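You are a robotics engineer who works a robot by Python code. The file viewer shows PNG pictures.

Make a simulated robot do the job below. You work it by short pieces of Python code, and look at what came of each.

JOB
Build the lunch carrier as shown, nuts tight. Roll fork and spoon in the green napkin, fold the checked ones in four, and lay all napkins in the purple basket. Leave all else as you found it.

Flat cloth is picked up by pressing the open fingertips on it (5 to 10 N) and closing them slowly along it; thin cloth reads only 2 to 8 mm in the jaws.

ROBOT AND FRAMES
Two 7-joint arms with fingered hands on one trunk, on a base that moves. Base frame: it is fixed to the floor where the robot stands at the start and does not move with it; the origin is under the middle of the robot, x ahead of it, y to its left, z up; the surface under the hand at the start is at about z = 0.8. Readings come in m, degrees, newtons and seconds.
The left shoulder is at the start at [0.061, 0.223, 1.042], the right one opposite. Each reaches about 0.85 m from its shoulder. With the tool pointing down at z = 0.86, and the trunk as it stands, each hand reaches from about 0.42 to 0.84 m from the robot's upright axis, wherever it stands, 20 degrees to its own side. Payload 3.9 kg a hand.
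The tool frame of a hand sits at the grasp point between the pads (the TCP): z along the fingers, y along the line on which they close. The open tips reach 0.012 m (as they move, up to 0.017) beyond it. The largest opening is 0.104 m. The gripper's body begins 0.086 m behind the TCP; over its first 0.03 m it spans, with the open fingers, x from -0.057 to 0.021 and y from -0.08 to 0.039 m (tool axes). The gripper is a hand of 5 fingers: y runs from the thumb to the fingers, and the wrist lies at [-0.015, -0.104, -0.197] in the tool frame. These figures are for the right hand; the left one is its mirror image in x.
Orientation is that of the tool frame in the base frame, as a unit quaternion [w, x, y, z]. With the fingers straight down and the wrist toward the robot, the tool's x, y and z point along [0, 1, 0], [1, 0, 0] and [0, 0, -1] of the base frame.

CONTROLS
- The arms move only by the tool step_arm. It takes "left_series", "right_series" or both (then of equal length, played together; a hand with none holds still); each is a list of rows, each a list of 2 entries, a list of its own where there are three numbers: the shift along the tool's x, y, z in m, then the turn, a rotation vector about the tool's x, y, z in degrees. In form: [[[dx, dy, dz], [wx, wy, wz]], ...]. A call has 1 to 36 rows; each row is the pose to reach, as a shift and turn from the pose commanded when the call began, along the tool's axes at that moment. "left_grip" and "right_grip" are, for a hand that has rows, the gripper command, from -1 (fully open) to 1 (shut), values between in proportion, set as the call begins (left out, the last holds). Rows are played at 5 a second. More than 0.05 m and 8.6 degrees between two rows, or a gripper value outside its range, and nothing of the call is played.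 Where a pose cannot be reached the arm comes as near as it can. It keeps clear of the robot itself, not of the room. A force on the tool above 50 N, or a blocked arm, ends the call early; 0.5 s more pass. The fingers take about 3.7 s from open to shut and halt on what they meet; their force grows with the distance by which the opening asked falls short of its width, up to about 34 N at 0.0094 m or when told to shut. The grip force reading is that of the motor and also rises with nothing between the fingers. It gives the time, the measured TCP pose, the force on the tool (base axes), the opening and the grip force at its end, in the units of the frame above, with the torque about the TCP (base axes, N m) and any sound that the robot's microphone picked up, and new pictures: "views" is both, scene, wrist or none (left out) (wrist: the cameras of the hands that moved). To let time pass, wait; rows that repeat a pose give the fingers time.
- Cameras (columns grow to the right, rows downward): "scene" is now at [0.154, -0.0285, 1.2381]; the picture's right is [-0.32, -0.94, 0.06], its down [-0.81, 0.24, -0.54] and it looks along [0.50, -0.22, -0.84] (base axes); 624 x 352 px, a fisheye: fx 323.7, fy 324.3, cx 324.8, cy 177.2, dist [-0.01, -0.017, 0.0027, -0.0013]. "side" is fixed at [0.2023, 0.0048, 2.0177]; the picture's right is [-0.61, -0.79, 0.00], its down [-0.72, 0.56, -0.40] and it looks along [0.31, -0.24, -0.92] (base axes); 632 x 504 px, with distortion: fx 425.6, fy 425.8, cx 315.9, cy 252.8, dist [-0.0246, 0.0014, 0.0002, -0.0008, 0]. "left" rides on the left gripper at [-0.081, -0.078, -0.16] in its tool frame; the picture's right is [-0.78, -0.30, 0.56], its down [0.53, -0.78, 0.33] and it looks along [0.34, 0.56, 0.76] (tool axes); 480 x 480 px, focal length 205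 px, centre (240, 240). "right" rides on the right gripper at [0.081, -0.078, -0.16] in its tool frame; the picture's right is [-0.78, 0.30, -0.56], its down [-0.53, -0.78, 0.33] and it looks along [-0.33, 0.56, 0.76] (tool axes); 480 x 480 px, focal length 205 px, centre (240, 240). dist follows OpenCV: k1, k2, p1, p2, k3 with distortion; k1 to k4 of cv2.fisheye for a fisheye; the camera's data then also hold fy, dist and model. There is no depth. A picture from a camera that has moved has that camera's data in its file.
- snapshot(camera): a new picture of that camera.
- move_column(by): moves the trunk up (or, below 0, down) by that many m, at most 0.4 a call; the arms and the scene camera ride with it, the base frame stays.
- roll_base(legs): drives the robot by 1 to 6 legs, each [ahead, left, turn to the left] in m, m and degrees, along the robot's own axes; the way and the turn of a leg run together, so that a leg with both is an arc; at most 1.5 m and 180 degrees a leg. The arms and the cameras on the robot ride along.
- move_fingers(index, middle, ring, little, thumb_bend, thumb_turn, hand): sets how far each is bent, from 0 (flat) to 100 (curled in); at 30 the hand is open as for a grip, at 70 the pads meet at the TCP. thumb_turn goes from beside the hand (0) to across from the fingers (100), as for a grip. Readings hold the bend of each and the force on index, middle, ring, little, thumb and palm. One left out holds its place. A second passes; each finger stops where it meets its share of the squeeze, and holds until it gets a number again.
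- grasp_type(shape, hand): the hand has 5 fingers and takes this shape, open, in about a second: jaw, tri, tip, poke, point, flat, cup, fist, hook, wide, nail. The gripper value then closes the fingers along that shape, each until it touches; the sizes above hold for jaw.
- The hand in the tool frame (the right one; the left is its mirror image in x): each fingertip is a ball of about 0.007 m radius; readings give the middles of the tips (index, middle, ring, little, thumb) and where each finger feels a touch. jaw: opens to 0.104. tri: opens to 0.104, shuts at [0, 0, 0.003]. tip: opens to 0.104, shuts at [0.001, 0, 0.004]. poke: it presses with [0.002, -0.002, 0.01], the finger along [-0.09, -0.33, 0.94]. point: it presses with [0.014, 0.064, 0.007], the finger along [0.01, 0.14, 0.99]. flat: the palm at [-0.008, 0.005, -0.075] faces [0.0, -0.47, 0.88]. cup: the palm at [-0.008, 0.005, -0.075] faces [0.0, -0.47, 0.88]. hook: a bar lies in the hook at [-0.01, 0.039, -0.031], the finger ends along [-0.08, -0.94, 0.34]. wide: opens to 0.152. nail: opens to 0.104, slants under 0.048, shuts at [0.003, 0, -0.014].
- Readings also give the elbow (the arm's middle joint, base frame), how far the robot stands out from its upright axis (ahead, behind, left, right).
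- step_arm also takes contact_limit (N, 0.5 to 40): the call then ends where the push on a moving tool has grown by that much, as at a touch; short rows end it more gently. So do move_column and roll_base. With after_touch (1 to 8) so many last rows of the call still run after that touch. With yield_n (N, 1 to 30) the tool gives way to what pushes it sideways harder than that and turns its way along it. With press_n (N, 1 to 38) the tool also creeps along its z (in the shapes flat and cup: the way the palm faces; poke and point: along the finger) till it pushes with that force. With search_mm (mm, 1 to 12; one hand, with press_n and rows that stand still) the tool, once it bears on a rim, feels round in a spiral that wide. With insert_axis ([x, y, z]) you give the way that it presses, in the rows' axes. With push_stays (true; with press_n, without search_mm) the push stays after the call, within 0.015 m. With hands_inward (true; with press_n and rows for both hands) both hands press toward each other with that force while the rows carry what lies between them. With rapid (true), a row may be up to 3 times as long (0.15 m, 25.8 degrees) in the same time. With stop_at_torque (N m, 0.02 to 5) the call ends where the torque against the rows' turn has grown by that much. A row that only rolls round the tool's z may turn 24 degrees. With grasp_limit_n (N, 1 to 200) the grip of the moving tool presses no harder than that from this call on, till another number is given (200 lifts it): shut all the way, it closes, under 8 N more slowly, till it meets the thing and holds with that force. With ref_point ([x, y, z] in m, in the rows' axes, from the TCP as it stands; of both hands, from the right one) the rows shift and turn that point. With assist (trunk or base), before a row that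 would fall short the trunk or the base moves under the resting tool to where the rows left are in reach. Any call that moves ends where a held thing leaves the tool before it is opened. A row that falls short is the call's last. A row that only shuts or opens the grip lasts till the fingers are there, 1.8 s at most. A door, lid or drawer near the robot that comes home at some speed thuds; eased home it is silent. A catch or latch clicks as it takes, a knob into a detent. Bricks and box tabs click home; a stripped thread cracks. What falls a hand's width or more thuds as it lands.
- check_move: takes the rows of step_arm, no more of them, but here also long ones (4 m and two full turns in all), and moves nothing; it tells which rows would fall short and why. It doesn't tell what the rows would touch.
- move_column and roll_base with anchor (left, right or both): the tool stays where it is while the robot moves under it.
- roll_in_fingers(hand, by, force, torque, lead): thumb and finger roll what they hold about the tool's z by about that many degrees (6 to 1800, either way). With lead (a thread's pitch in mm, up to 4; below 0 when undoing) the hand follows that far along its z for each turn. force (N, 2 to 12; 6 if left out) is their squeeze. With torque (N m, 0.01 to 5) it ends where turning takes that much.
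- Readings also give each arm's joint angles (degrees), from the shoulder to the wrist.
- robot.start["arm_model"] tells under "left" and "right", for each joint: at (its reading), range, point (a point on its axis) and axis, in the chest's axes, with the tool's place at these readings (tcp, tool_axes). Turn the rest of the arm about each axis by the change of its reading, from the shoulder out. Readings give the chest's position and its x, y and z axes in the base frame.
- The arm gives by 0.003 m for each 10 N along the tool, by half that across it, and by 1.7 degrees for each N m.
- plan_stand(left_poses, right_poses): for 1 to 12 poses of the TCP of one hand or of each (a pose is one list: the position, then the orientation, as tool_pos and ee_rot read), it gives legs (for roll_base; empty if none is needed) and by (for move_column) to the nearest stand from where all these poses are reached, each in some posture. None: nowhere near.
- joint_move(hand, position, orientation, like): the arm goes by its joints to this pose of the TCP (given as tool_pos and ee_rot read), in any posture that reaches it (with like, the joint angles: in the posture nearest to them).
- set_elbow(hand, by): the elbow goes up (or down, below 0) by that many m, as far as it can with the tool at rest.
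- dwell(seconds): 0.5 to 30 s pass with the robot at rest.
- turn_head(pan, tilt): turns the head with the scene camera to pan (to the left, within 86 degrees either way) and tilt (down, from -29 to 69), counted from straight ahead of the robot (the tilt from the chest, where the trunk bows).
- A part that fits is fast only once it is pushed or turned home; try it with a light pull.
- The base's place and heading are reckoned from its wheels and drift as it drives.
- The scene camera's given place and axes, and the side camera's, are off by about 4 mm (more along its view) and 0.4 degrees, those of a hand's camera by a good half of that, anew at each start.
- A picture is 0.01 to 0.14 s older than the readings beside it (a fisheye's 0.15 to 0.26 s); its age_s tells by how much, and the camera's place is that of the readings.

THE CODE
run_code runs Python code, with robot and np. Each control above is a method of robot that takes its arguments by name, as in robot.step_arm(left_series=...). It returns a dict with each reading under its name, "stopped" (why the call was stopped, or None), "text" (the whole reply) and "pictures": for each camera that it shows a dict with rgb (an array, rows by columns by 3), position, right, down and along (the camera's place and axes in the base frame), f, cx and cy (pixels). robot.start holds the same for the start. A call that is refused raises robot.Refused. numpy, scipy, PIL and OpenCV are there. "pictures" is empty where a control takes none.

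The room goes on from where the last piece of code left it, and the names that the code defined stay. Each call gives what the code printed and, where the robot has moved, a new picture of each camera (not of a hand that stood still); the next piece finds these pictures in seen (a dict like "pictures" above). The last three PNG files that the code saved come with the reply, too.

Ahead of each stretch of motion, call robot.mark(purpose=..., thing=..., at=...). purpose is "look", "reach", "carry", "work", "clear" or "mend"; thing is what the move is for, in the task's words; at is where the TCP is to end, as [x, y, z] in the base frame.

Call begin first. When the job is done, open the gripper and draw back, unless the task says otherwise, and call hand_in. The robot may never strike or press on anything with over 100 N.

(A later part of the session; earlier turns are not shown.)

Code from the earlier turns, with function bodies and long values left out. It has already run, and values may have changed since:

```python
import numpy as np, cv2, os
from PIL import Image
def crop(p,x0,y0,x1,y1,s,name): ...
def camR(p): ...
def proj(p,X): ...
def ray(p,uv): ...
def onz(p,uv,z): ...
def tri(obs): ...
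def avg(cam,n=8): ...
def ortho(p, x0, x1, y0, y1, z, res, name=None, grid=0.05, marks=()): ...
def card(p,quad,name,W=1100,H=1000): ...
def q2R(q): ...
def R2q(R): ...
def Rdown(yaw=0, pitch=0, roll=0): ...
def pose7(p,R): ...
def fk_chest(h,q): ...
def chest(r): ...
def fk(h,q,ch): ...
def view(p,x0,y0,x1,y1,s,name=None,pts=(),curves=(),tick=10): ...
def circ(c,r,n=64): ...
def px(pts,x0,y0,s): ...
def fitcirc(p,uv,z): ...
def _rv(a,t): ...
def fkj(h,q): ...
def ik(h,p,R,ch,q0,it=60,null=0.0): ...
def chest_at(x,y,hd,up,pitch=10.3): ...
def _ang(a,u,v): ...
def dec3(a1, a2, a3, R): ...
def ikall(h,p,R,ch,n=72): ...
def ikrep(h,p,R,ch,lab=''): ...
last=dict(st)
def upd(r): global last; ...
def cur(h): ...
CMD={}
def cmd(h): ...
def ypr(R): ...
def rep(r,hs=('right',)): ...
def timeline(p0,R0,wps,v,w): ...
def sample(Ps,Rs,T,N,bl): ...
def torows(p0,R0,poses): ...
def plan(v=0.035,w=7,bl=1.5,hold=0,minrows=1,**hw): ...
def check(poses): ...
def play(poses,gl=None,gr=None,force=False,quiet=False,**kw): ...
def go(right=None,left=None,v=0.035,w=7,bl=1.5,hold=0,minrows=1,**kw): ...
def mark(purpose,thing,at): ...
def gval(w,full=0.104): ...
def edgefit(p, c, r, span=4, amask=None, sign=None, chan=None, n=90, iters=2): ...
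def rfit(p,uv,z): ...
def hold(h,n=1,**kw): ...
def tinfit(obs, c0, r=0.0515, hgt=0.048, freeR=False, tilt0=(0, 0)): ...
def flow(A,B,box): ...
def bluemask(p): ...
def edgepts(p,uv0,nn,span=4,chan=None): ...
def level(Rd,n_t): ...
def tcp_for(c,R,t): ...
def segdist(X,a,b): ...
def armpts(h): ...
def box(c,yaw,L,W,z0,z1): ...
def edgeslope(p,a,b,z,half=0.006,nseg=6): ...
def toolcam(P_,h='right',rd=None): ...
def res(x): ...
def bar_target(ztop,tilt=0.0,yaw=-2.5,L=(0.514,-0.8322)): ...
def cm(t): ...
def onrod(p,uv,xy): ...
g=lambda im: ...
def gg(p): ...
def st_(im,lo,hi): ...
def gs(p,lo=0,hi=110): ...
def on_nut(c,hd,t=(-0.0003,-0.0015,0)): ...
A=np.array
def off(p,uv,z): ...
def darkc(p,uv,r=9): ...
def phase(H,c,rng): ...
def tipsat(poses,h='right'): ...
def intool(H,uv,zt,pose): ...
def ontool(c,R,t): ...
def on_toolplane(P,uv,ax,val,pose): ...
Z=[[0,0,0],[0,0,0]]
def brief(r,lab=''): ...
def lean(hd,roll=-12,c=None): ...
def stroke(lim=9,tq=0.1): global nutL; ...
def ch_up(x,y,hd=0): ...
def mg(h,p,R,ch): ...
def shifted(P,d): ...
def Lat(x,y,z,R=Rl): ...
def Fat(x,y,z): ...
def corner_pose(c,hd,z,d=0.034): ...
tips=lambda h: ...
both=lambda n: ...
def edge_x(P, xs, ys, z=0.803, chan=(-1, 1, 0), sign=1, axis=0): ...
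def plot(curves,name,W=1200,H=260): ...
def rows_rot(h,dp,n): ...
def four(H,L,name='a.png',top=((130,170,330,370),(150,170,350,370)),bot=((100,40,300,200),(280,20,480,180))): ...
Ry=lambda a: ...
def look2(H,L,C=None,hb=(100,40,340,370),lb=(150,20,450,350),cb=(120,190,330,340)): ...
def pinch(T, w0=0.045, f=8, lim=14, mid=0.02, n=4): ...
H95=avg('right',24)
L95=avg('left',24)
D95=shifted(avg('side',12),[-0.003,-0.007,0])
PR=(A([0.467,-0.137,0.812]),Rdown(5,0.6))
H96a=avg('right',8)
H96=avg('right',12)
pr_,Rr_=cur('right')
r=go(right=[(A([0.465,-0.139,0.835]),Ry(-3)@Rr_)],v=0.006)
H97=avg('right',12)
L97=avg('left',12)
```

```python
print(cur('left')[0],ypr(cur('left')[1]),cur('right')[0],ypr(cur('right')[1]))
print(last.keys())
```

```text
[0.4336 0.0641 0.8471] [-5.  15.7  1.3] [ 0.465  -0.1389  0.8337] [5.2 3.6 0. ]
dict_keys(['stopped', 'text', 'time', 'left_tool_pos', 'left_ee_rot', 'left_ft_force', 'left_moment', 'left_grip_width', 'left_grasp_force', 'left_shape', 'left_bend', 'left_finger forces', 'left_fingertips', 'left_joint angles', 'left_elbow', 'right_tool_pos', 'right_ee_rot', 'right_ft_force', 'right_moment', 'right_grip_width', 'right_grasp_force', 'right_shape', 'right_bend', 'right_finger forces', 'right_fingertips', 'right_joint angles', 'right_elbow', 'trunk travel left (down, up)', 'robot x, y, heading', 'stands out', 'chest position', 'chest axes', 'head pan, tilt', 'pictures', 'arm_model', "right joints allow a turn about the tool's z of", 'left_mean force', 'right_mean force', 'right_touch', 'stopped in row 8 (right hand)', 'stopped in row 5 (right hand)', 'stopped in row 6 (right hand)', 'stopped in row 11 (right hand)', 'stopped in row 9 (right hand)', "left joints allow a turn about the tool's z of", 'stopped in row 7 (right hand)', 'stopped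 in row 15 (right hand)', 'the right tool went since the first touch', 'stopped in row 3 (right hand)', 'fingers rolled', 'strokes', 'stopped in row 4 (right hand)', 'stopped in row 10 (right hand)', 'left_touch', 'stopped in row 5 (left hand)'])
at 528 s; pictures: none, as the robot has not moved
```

```python
PS=avg('side');PC=avg('scene');PL=avg('left');PR=avg('right')
a=ortho(gg(shifted(PS,[-0.003,-0.007,0])),0.22,0.62,-0.25,0.17,0.805,0.0007)
b=ortho(gg(shifted(PC,[0,-0.013,0])),0.22,0.62,-0.25,0.17,0.805,0.0007)
Image.fromarray(np.hstack([a,b])).save('a.png')
Image.fromarray(np.hstack([cv2.resize(gg(PL)['rgb'],None,fx=1.6,fy=1.6,interpolation=cv2.INTER_CUBIC),cv2.resize(gg(PR)['rgb'],None,fx=1.6,fy=1.6,interpolation=cv2.INTER_CUBIC)])).save('b.png')
Image.fromarray(cv2.resize(gg(PS)['rgb'],None,fx=2,fy=2,interpolation=cv2.INTER_CUBIC)).save('c.png')
```

```text
at 528 s; pictures: a.png, b.png, c.png
```

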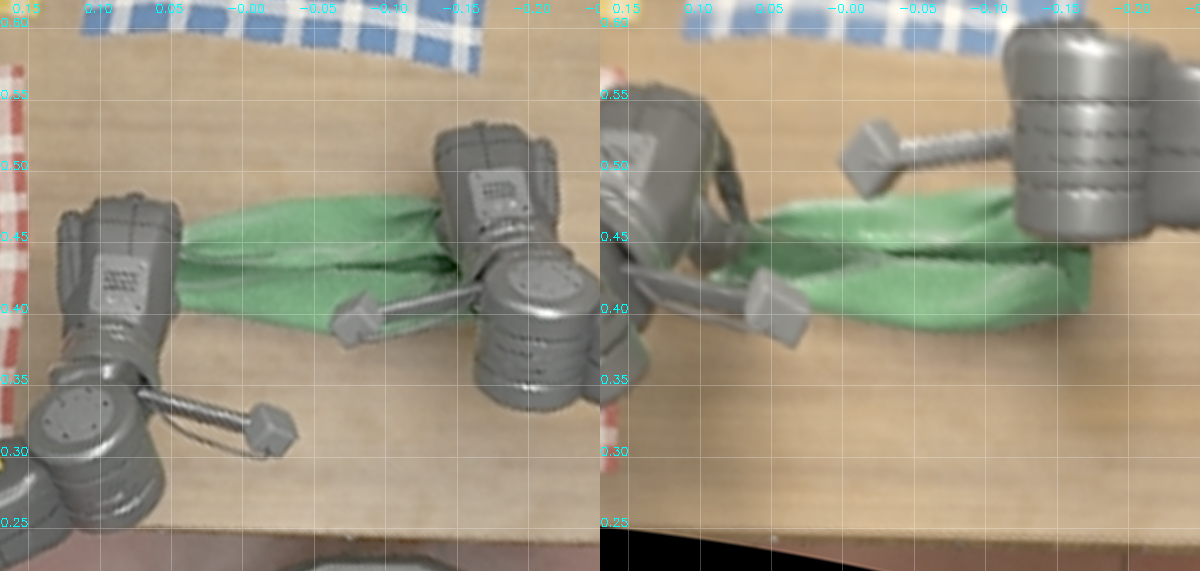

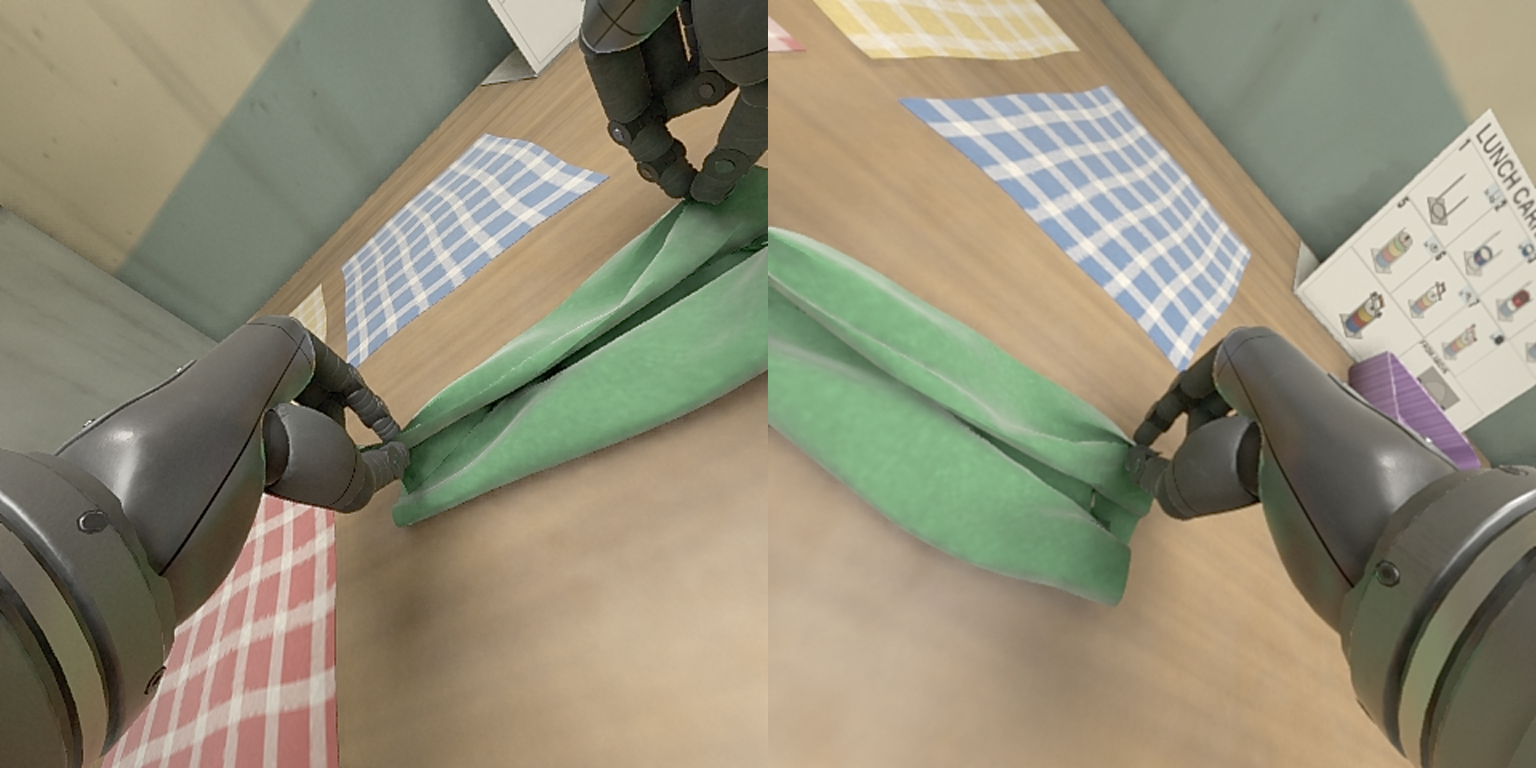

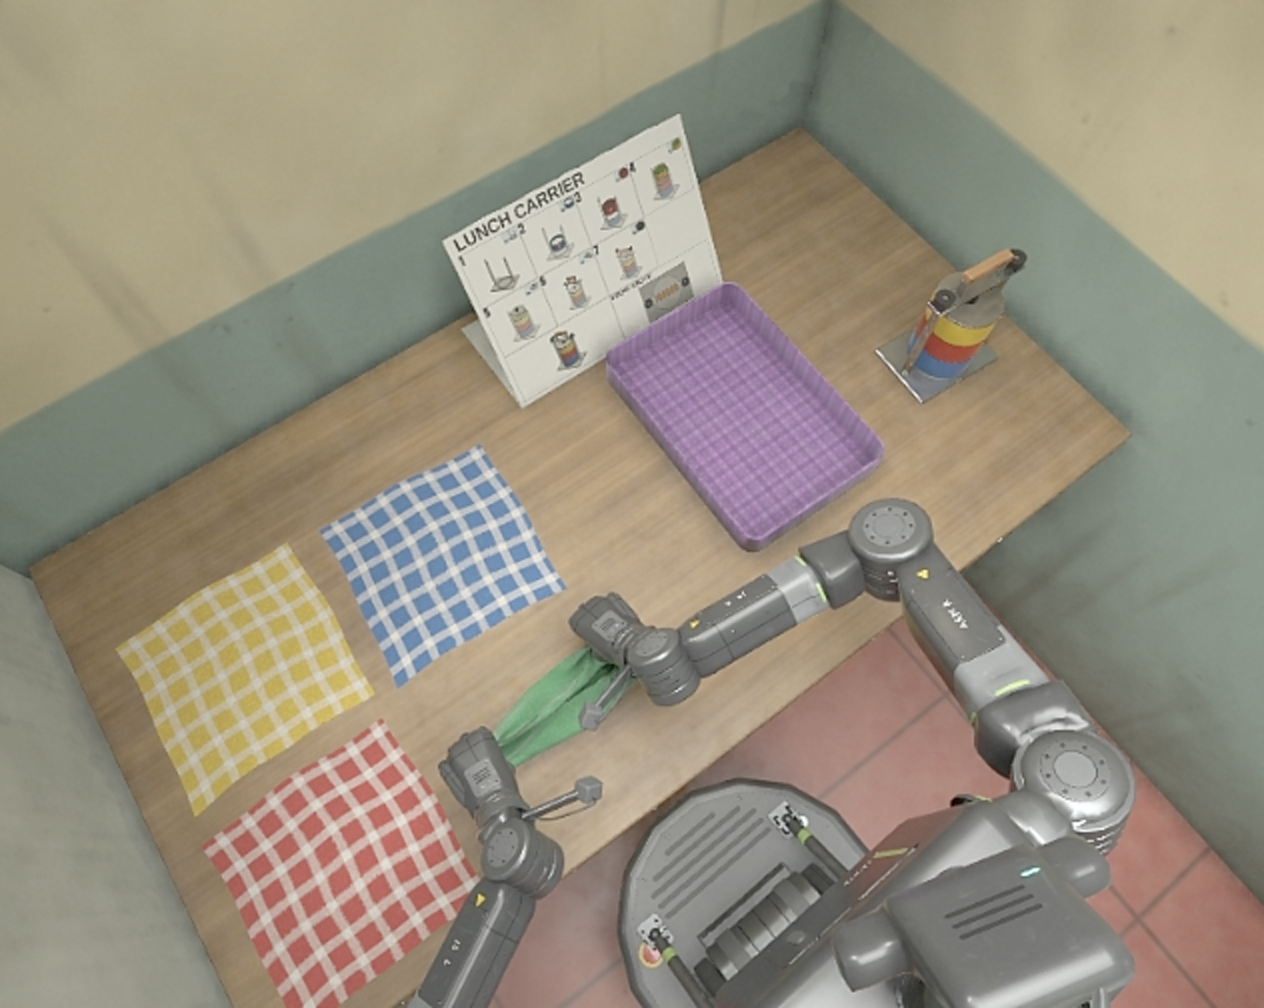

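```python
CMD.pop('left',None);CMD.pop('right',None)
pl,Rl=cur('left');pr,Rr=cur('right')
mark('work','green napkin',[0.415,-0.142,0.862])
r=go(right=[(A([0.448,-0.141,0.856]),Ry(-5)@Rr),(A([0.418,-0.142,0.862]),Ry(-11)@Rr)],
     left=[(A([0.428,0.064,0.850]),Rl),(A([0.415,0.065,0.850]),Ry(-2)@Rl)],v=0.008,w=3)
def look3(x0=0.28,x1=0.56,y0=-0.22,y1=0.14,hands=('left','right')):
    global PS,PC,PL,PR
    PS=avg('side');PC=avg('scene');PL=avg('left',4);PR=avg('right',4)
    res=max(x1-x0,y1-y0)/700
    a=ortho(gg(shifted(PS,[-0.003,-0.007,0])),x0,x1,y0,y1,0.803,res)
    b=ortho(gg(shifted(PC,[0,-0.013,0])),x0,x1,y0,y1,0.803,res)
    Image.fromarray(np.hstack([a,b])).save('a.png')
    ims=[cv2.resize(gg({'left':PL,'right':PR}[h])['rgb'],None,fx=1.6,fy=1.6,interpolation=cv2.INTER_CUBIC) for h in hands]
    if ims: Image.fromarray(np.hstack(ims)).save('b.png')
look3()
```

```text
t 530.1 stopped: None
   * left joints allow a turn about the tool's z of : [60.0, -100.0]
   * right joints allow a turn about the tool's z of : [40.0, -90.0]
  right [0.4175, -0.1423, 0.8623] ypr [ 5.  14.5 -1.2] F [-0.7, -0.3, 0.2] M [0.03, -0.05, 0.01] w 0.0109 gf 9.6
     ff [0.1, 0.1, 0.1, 0.0, 0.0, 0.0] q [65.0, 24.0, -97.8, 115.9, 8.6, -87.4, 93.1] elb [0.276, -0.468, 1.066]
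  left [0.4148, 0.0655, 0.8498] ypr [-4.9 17.6  1.5] F [0.7, -0.3, -0.4] M [-0.03, 0.03, 0.01] w 0.0082 gf 10.0
     ff [0.1, 0.0, 0.0, 0.0, 0.1, 0.0] q [34.9, 56.5, -68.2, 126.3, -2.0, -64.6, 74.9] elb [0.119, 0.356, 1.045]
at 530 s; pictures: scene, right, left, side, a.png, b.png
```

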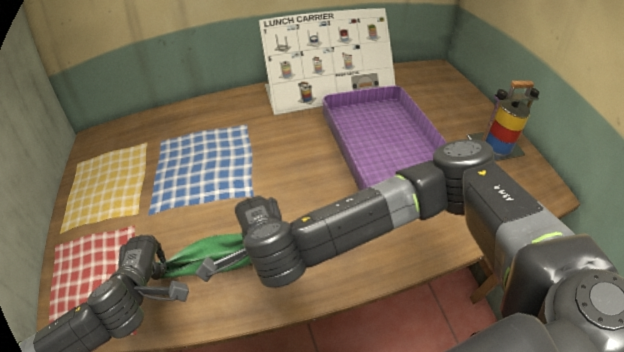

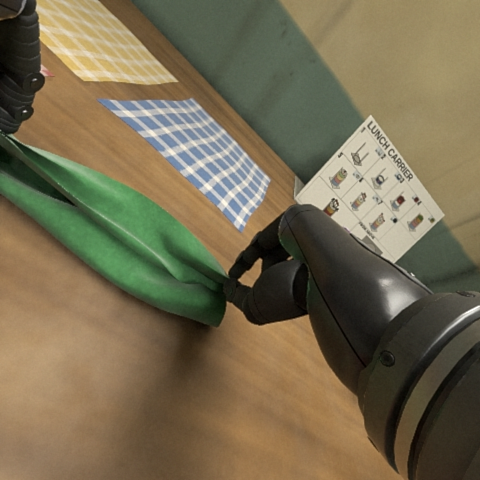

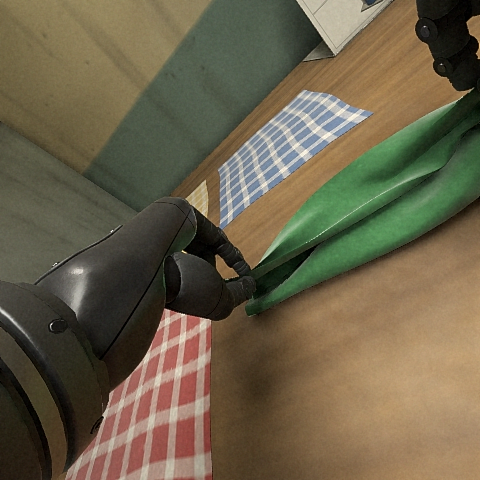

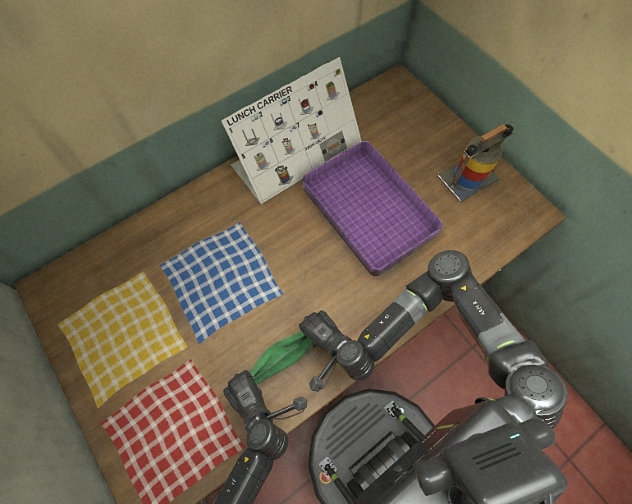

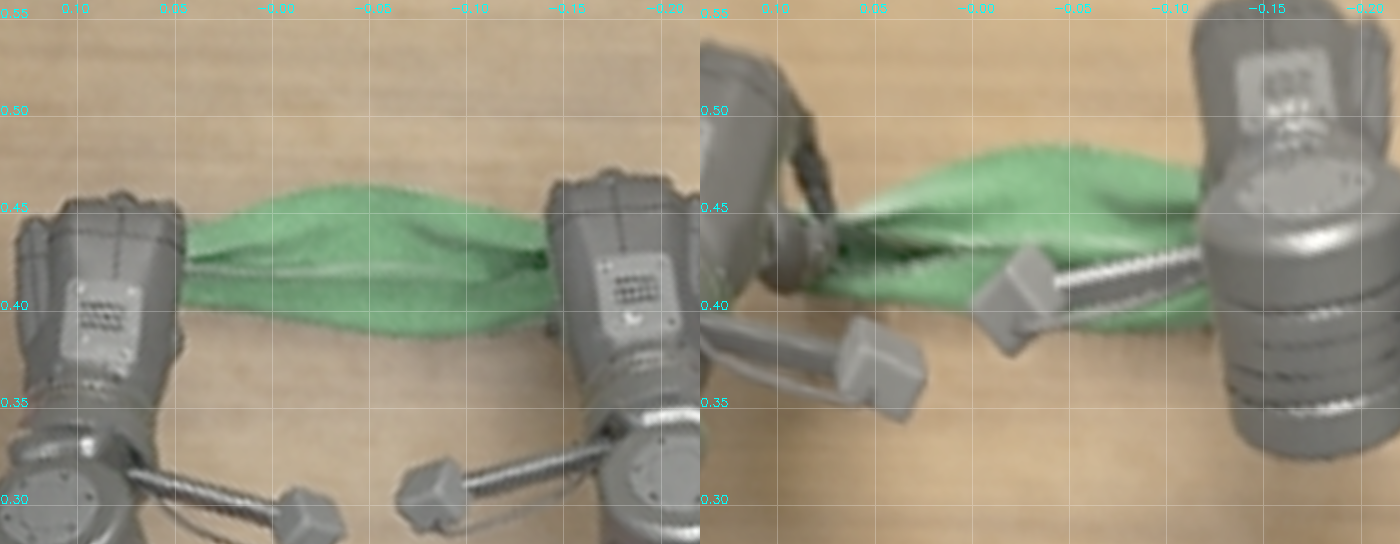

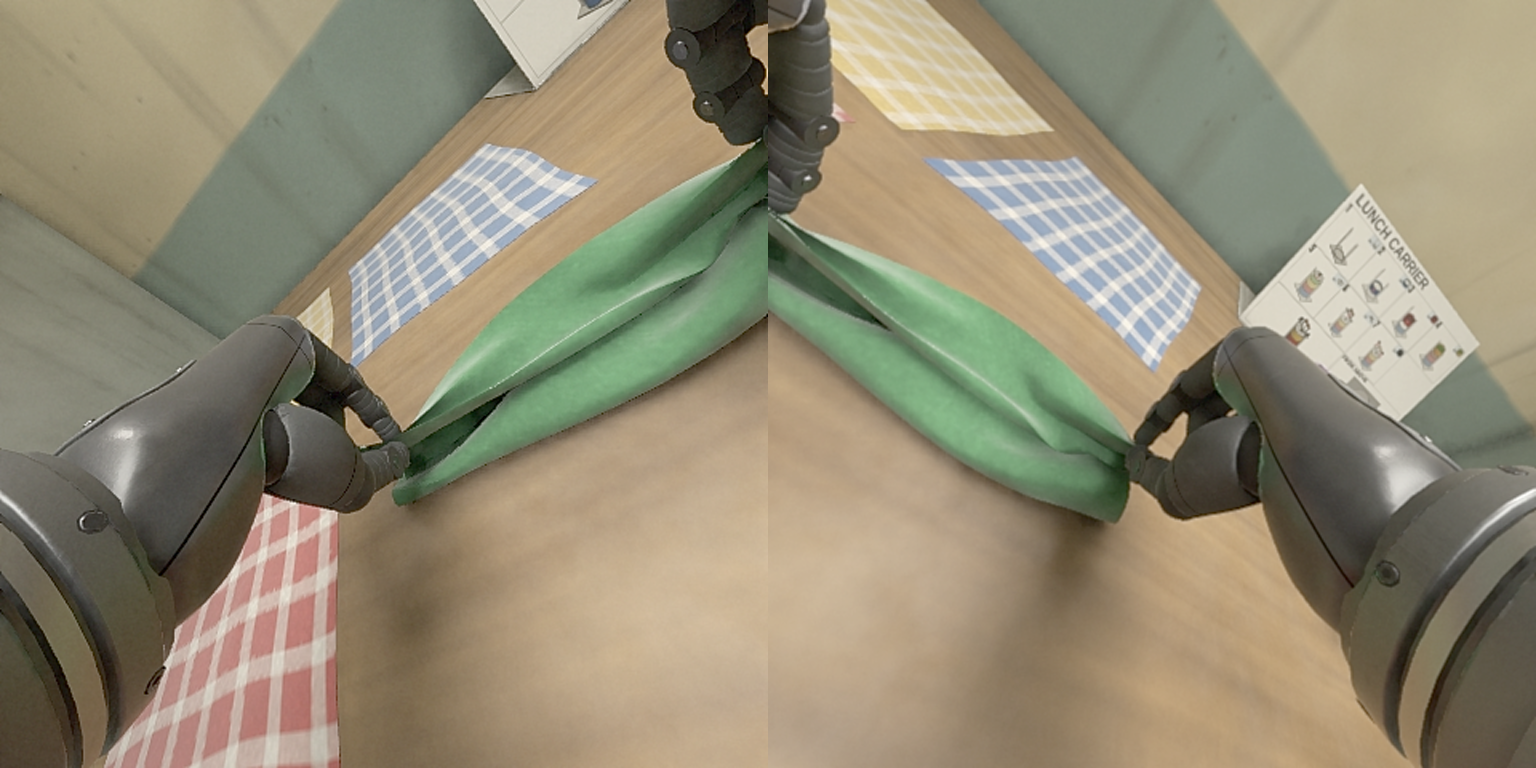

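```python
pl,Rl=cmd('left');pr,Rr=cmd('right')
mark('work','green napkin',[0.37,-0.142,0.838])
r=go(right=[(A([0.392,-0.142,0.856]),Ry(-3)@Rr),(A([0.371,-0.142,0.840]),Ry(-5)@Rr)],
     left=[(A([0.398,0.0655,0.845]),Ry(-1)@Rl),(A([0.382,0.066,0.832]),Ry(-2)@Rl)],v=0.007,w=3)
look3()
```

```text
t 533.1 stopped: None
   * left joints allow a turn about the tool's z of : [70.0, -100.0]
   * right joints allow a turn about the tool's z of : [30.0, -100.0]
  right [0.3714, -0.1423, 0.8402] ypr [ 4.9 19.7 -1.7] F [-1.1, -0.5, 0.3] M [0.05, -0.09, 0.03] w 0.0109 gf 10.0
     ff [0.0, 0.0, 0.1, 0.1, 0.1, 0.0] q [59.5, 22.8, -104.6, 120.2, -4.8, -94.5, 98.7] elb [0.262, -0.462, 1.038]
  left [0.3824, 0.0662, 0.8315] ypr [-4.9 19.7  1.3] F [0.7, -0.2, -0.2] M [-0.05, 0.03, 0.0] w 0.0082 gf 9.9
     ff [0.0, 0.0, 0.0, 0.0, 0.1, 0.0] q [27.7, 58.0, -69.4, 128.7, -12.9, -64.2, 80.3] elb [0.095, 0.361, 1.038]
at 533 s; pictures: scene, right, left, side, a.png, b.png
```

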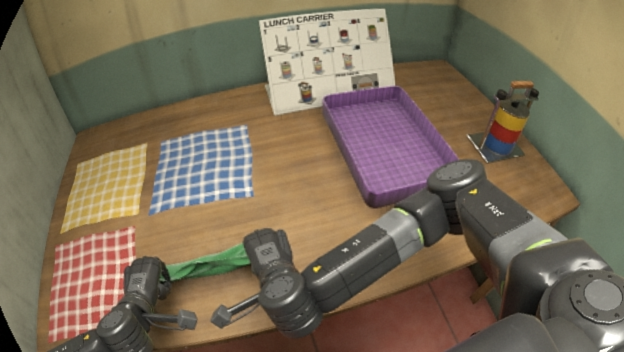

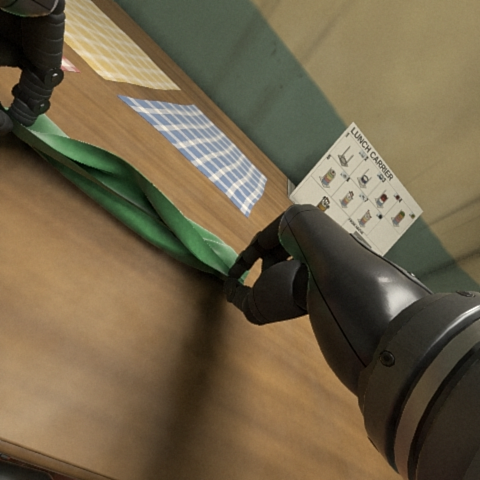

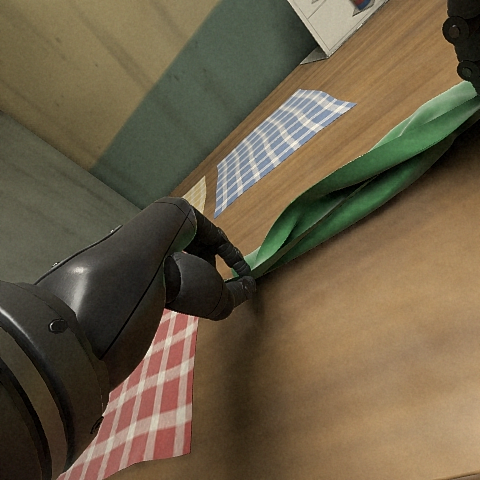

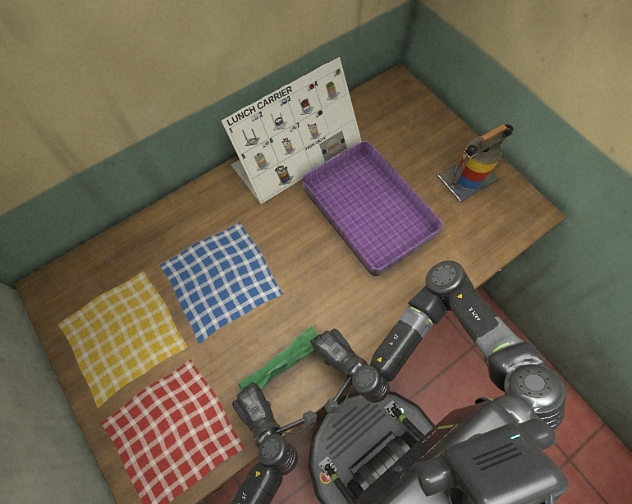

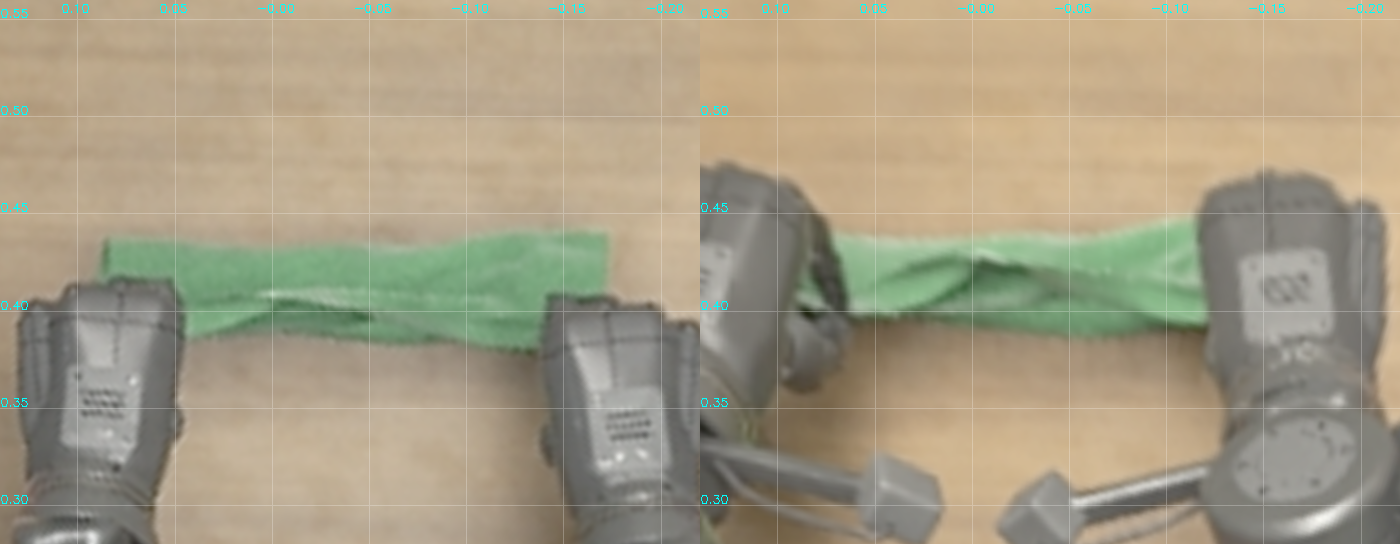

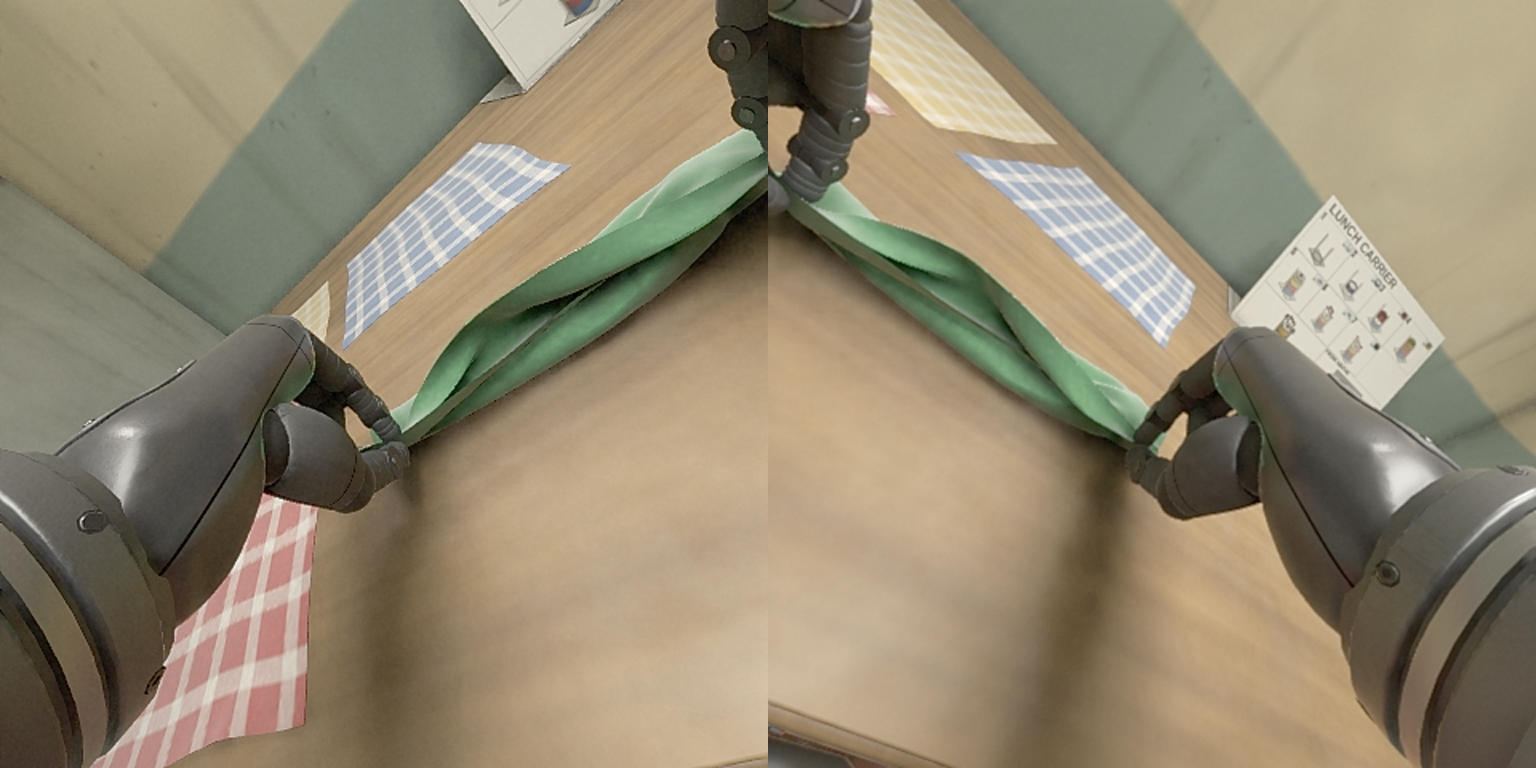

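```python
PL=avg('left',8);PR=avg('right',8)
a=view(gg(PL),220,60,480,320,3.2);b=view(gg(PR),0,70,260,330,3.2)
Image.fromarray(np.hstack([a,b])).save('a.png')
view(gg(PC),140,220,290,310,8,'b.png')
view(gg(PS),225,310,345,410,9,'c.png')
print(last['left_fingertips'],last['right_fingertips'])
```

```text
[[-0.0021, 0.0061, 0.0031], [0.0082, -0.0011, -0.0585], [0.025, -0.0039, -0.0656], [0.0369, -0.005, -0.0699], [-0.0009, -0.0089, 0.0025]] [[0.0012, 0.0074, 0.0021], [-0.007, -0.0021, -0.0591], [-0.0249, -0.0052, -0.0662], [-0.0368, -0.005, -0.0701], [0.001, -0.0078, 0.0007]]
at 533 s; pictures: a.png, b.png, c.png
```

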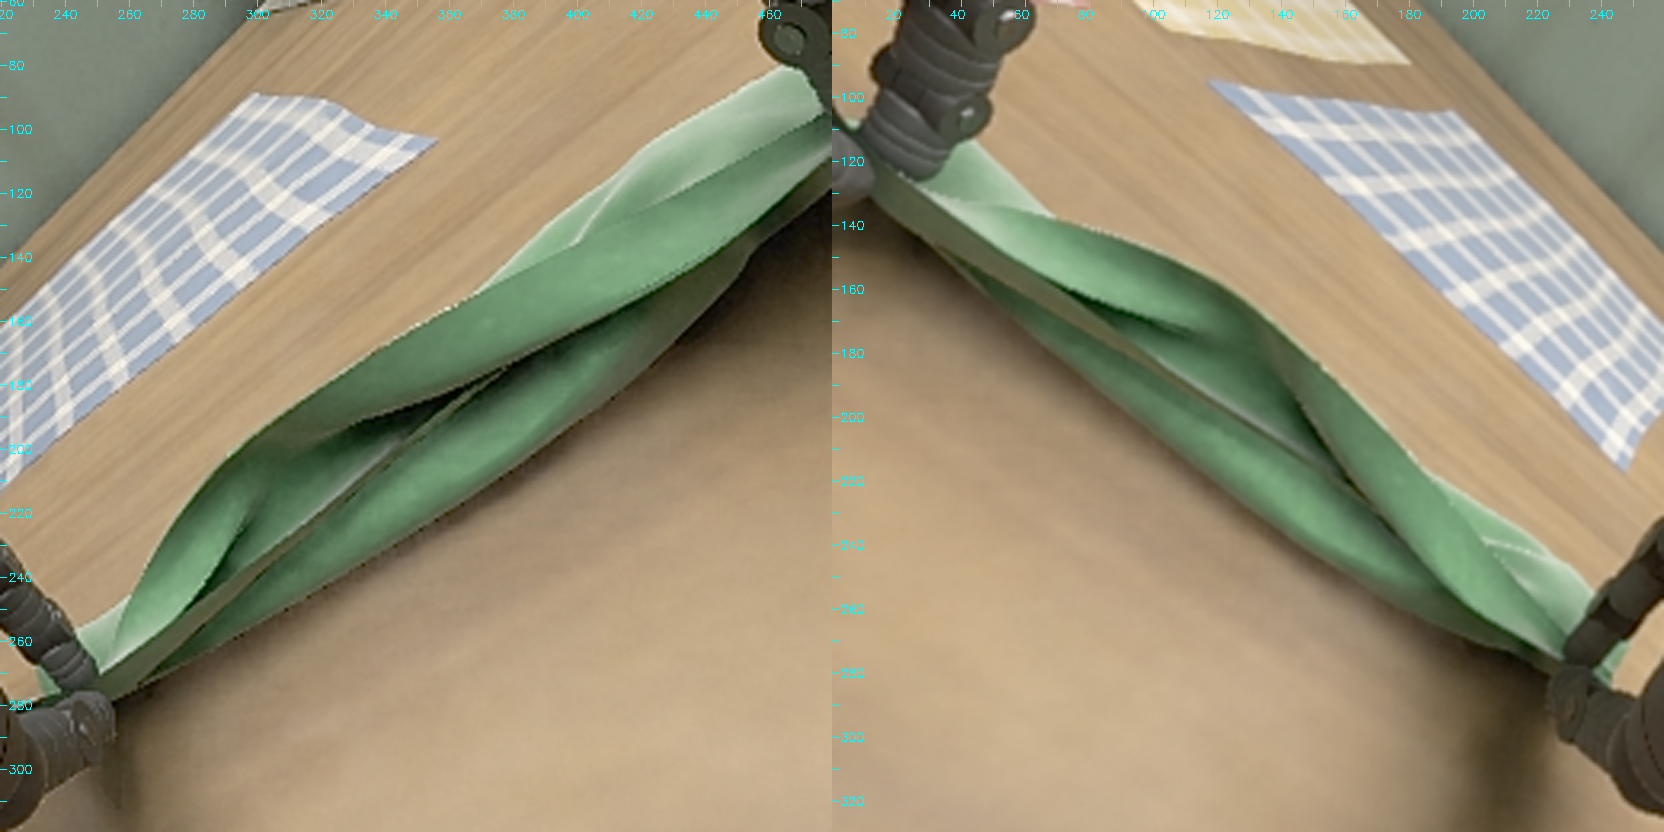

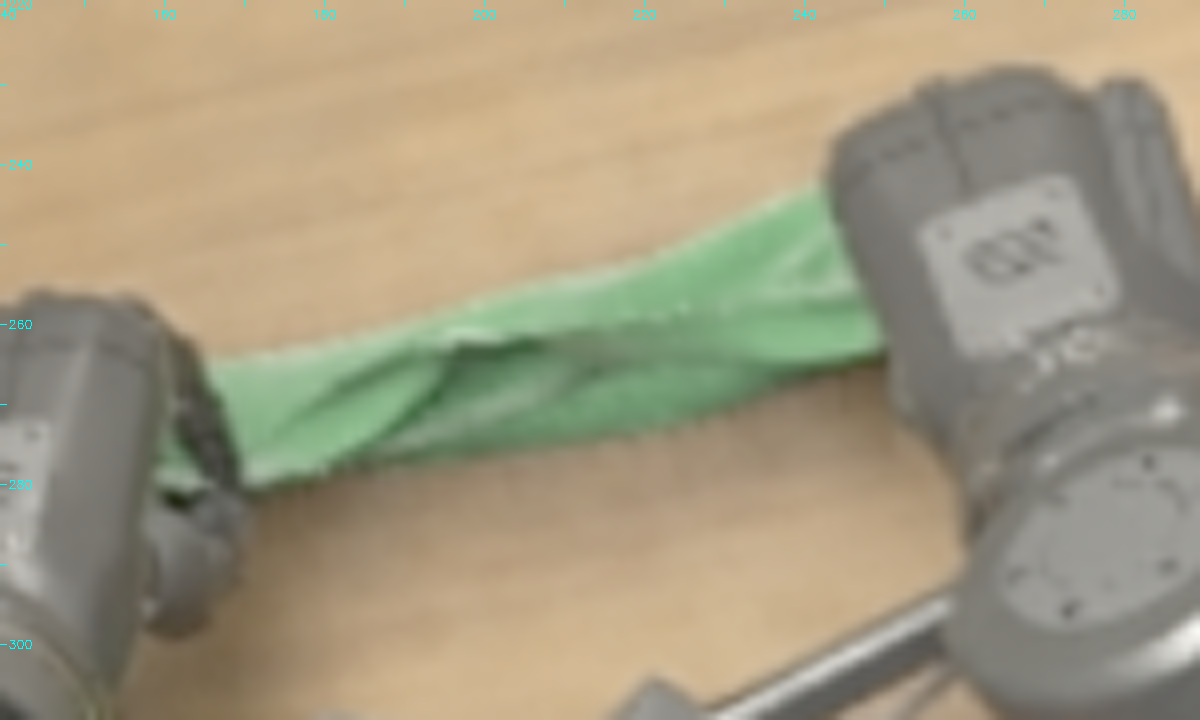

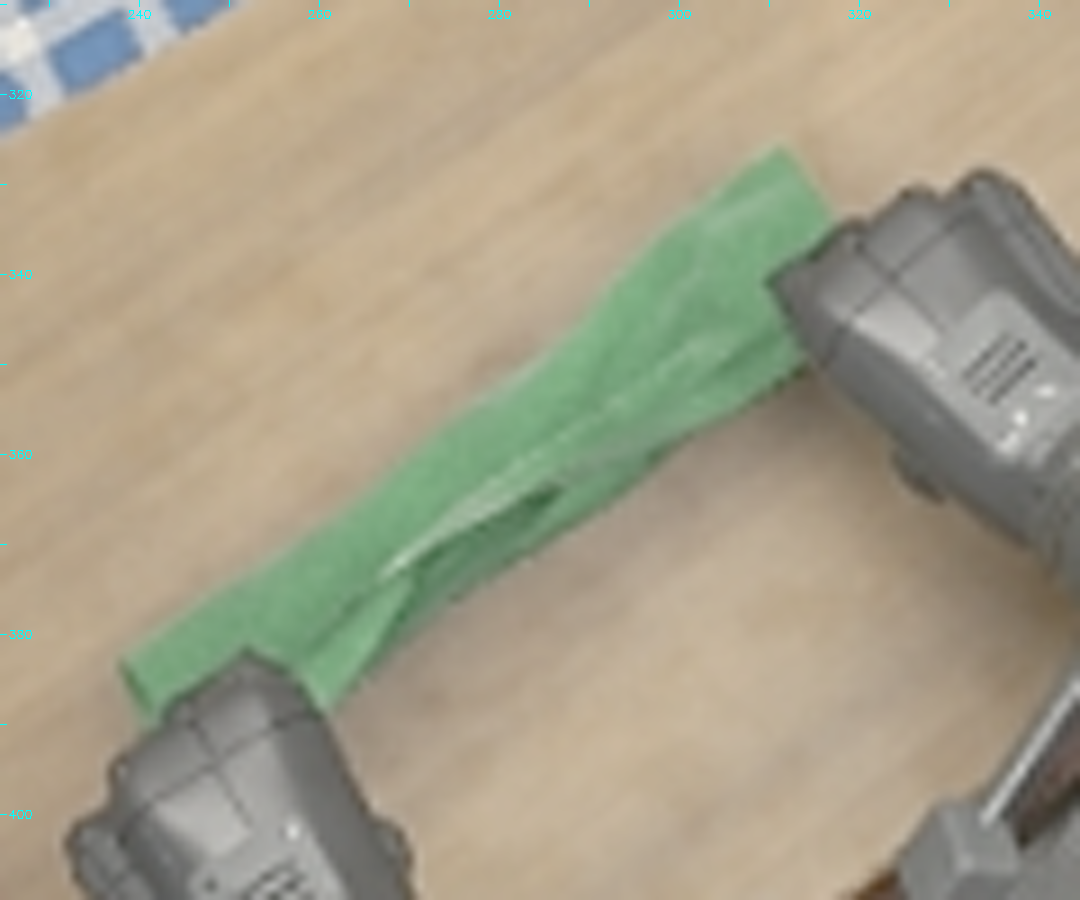

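```python
pl,Rl=cmd('left');pr,Rr=cmd('right')
mark('work','green napkin',[0.357,-0.145,0.818])
r=go(right=[(A([0.362,-0.144,0.830]),Ry(-1)@Rr),(A([0.357,-0.146,0.818]),Ry(-2)@Rr)],
     left=[(A([0.373,0.068,0.824]),Ry(-1)@Rl),(A([0.368,0.070,0.817]),Ry(-2)@Rl)],v=0.006,w=3)
look3()
```

```text
t 534.6 stopped: None
   * left joints allow a turn about the tool's z of : [80.0, -110.0]
   * right joints allow a turn about the tool's z of : [70.0, -100.0]
  right [0.3566, -0.1456, 0.8182] ypr [ 4.8 21.7 -1.8] F [-0.9, -0.3, 0.6] M [0.03, -0.03, 0.02] w 0.0109 gf 10.7
     ff [0.1, 0.1, 0.0, 0.0, 0.0, 0.1] q [56.7, 22.5, -108.6, 119.0, -11.1, -95.2, 101.7] elb [0.253, -0.461, 1.024]
  left [0.368, 0.0692, 0.8171] ypr [-4.8 21.5  1.7] F [0.7, -0.3, -0.3] M [-0.05, 0.01, 0.02] w 0.0082 gf 10.0
     ff [0.1, 0.0, 0.0, 0.0, 0.1, 0.0] q [23.4, 58.3, -70.3, 128.2, -20.7, -63.2, 84.0] elb [0.081, 0.363, 1.034]
at 535 s; pictures: scene, right, left, side, a.png, b.png
```

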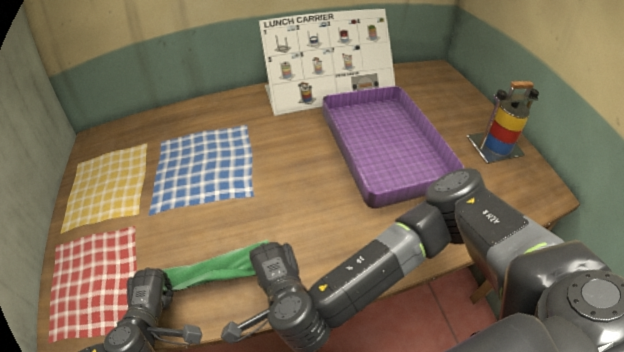

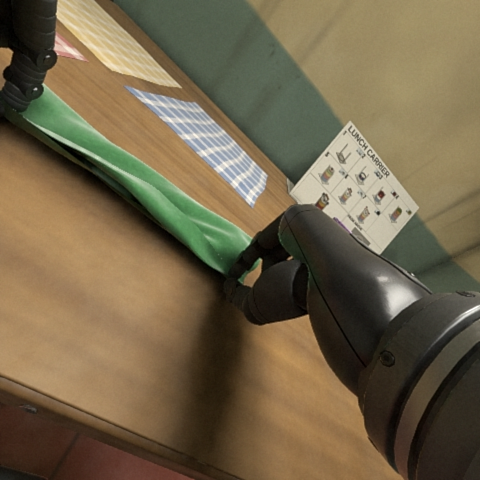

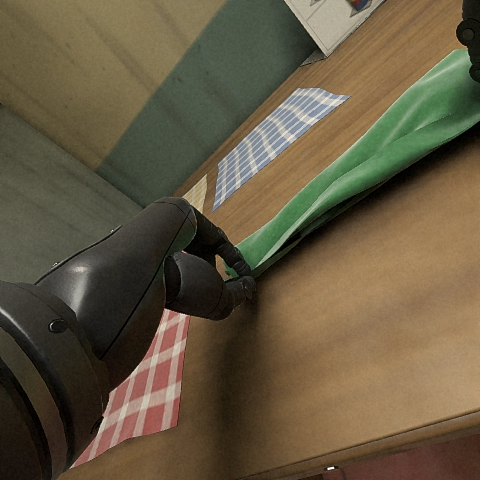

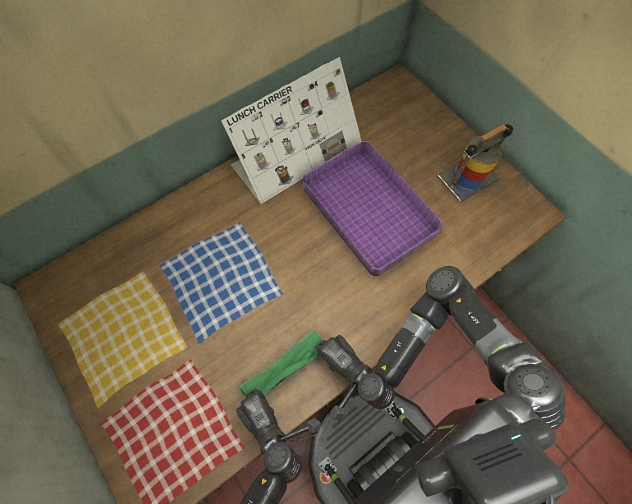

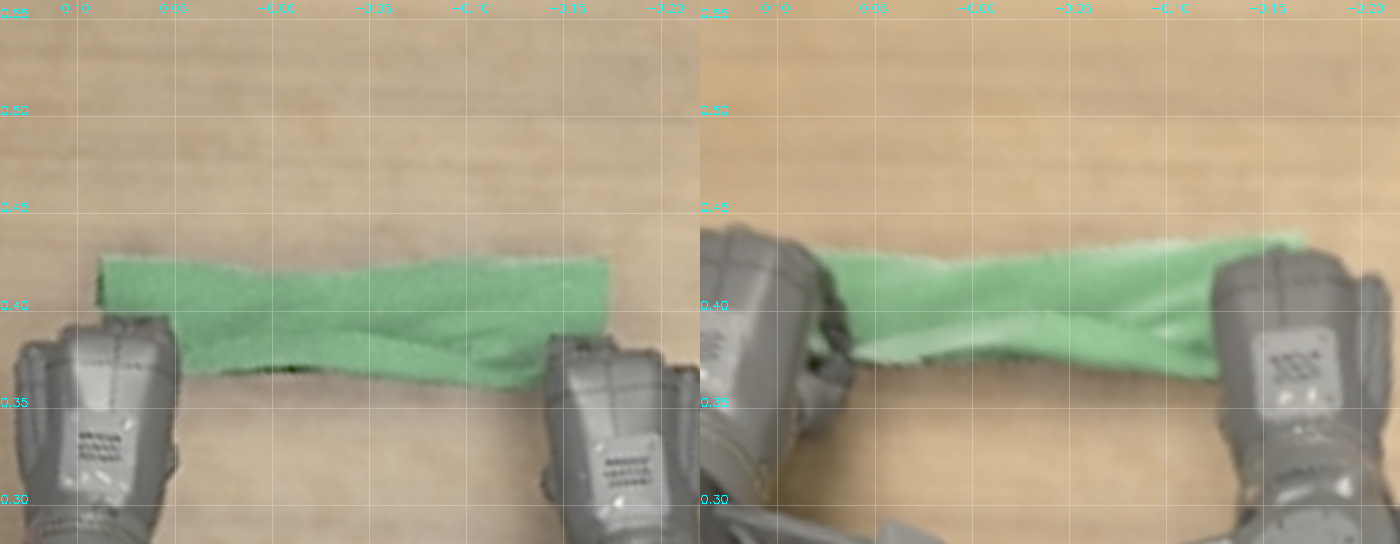

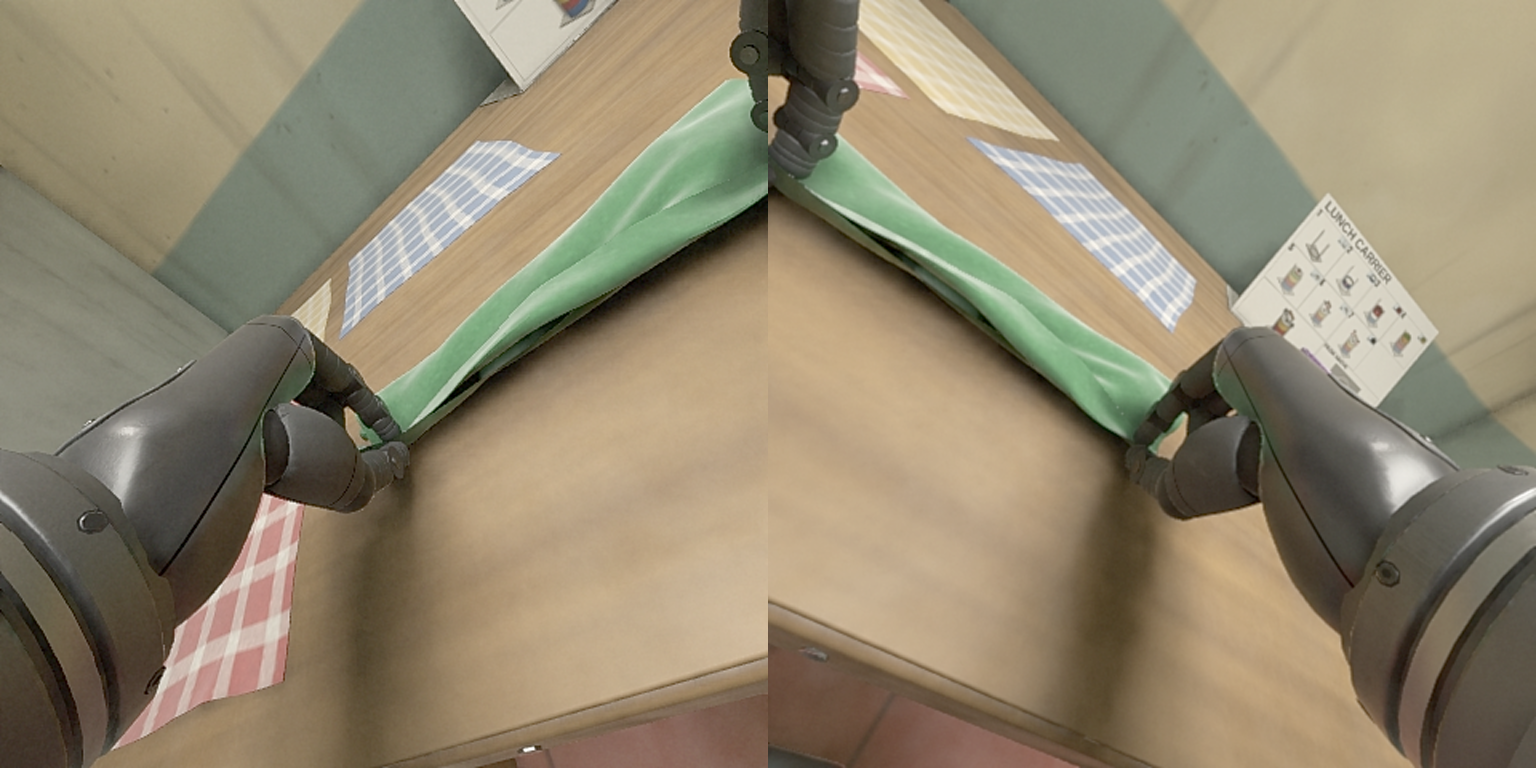

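```python
pl,Rl=cmd('left');pr,Rr=cmd('right')
mark('clear','green napkin',pr+[-0.03,0,0.02])
r=go(right=[(pr+[-0.003,0,0.0],Rr)],left=[(pl+[-0.003,0,0.0],Rl)],minrows=5,gl=gval(0.024),gr=gval(0.024),quiet=True)
r=go(right=[(pr+[-0.018,0,0.004],Rr),(pr+[-0.034,-0.004,0.022],Rr)],left=[(pl+[-0.018,0,0.003],Rl),(pl+[-0.034,0.004,0.022],Rl)],v=0.008)
look3()
```

```text
t 539.1 stopped: None
   * left joints allow a turn about the tool's z of : [60.0, -100.0]
   * right joints allow a turn about the tool's z of : [60.0, -110.0]
  right [0.3234, -0.1499, 0.8399] ypr [ 4.8 21.7 -1.8] F [-1.1, -0.6, 0.1] M [0.07, -0.1, 0.04] w 0.0226 gf 0.0
     ff [0.1, 0.1, 0.0, 0.1, 0.0, 0.0] q [56.1, 22.4, -109.5, 126.3, -12.2, -102.7, 100.9] elb [0.251, -0.461, 1.022]
  left [0.3336, 0.074, 0.8389] ypr [-4.8 21.5  1.7] F [0.7, -0.2, -0.4] M [-0.05, 0.01, 0.02] w 0.025 gf 0.1
     ff [0.0, 0.0, 0.1, 0.0, 0.0, 0.1] q [21.4, 62.9, -71.6, 136.1, -22.9, -67.3, 85.3] elb [0.067, 0.377, 1.051]
at 539 s; pictures: scene, right, left, side, a.png, b.png
```

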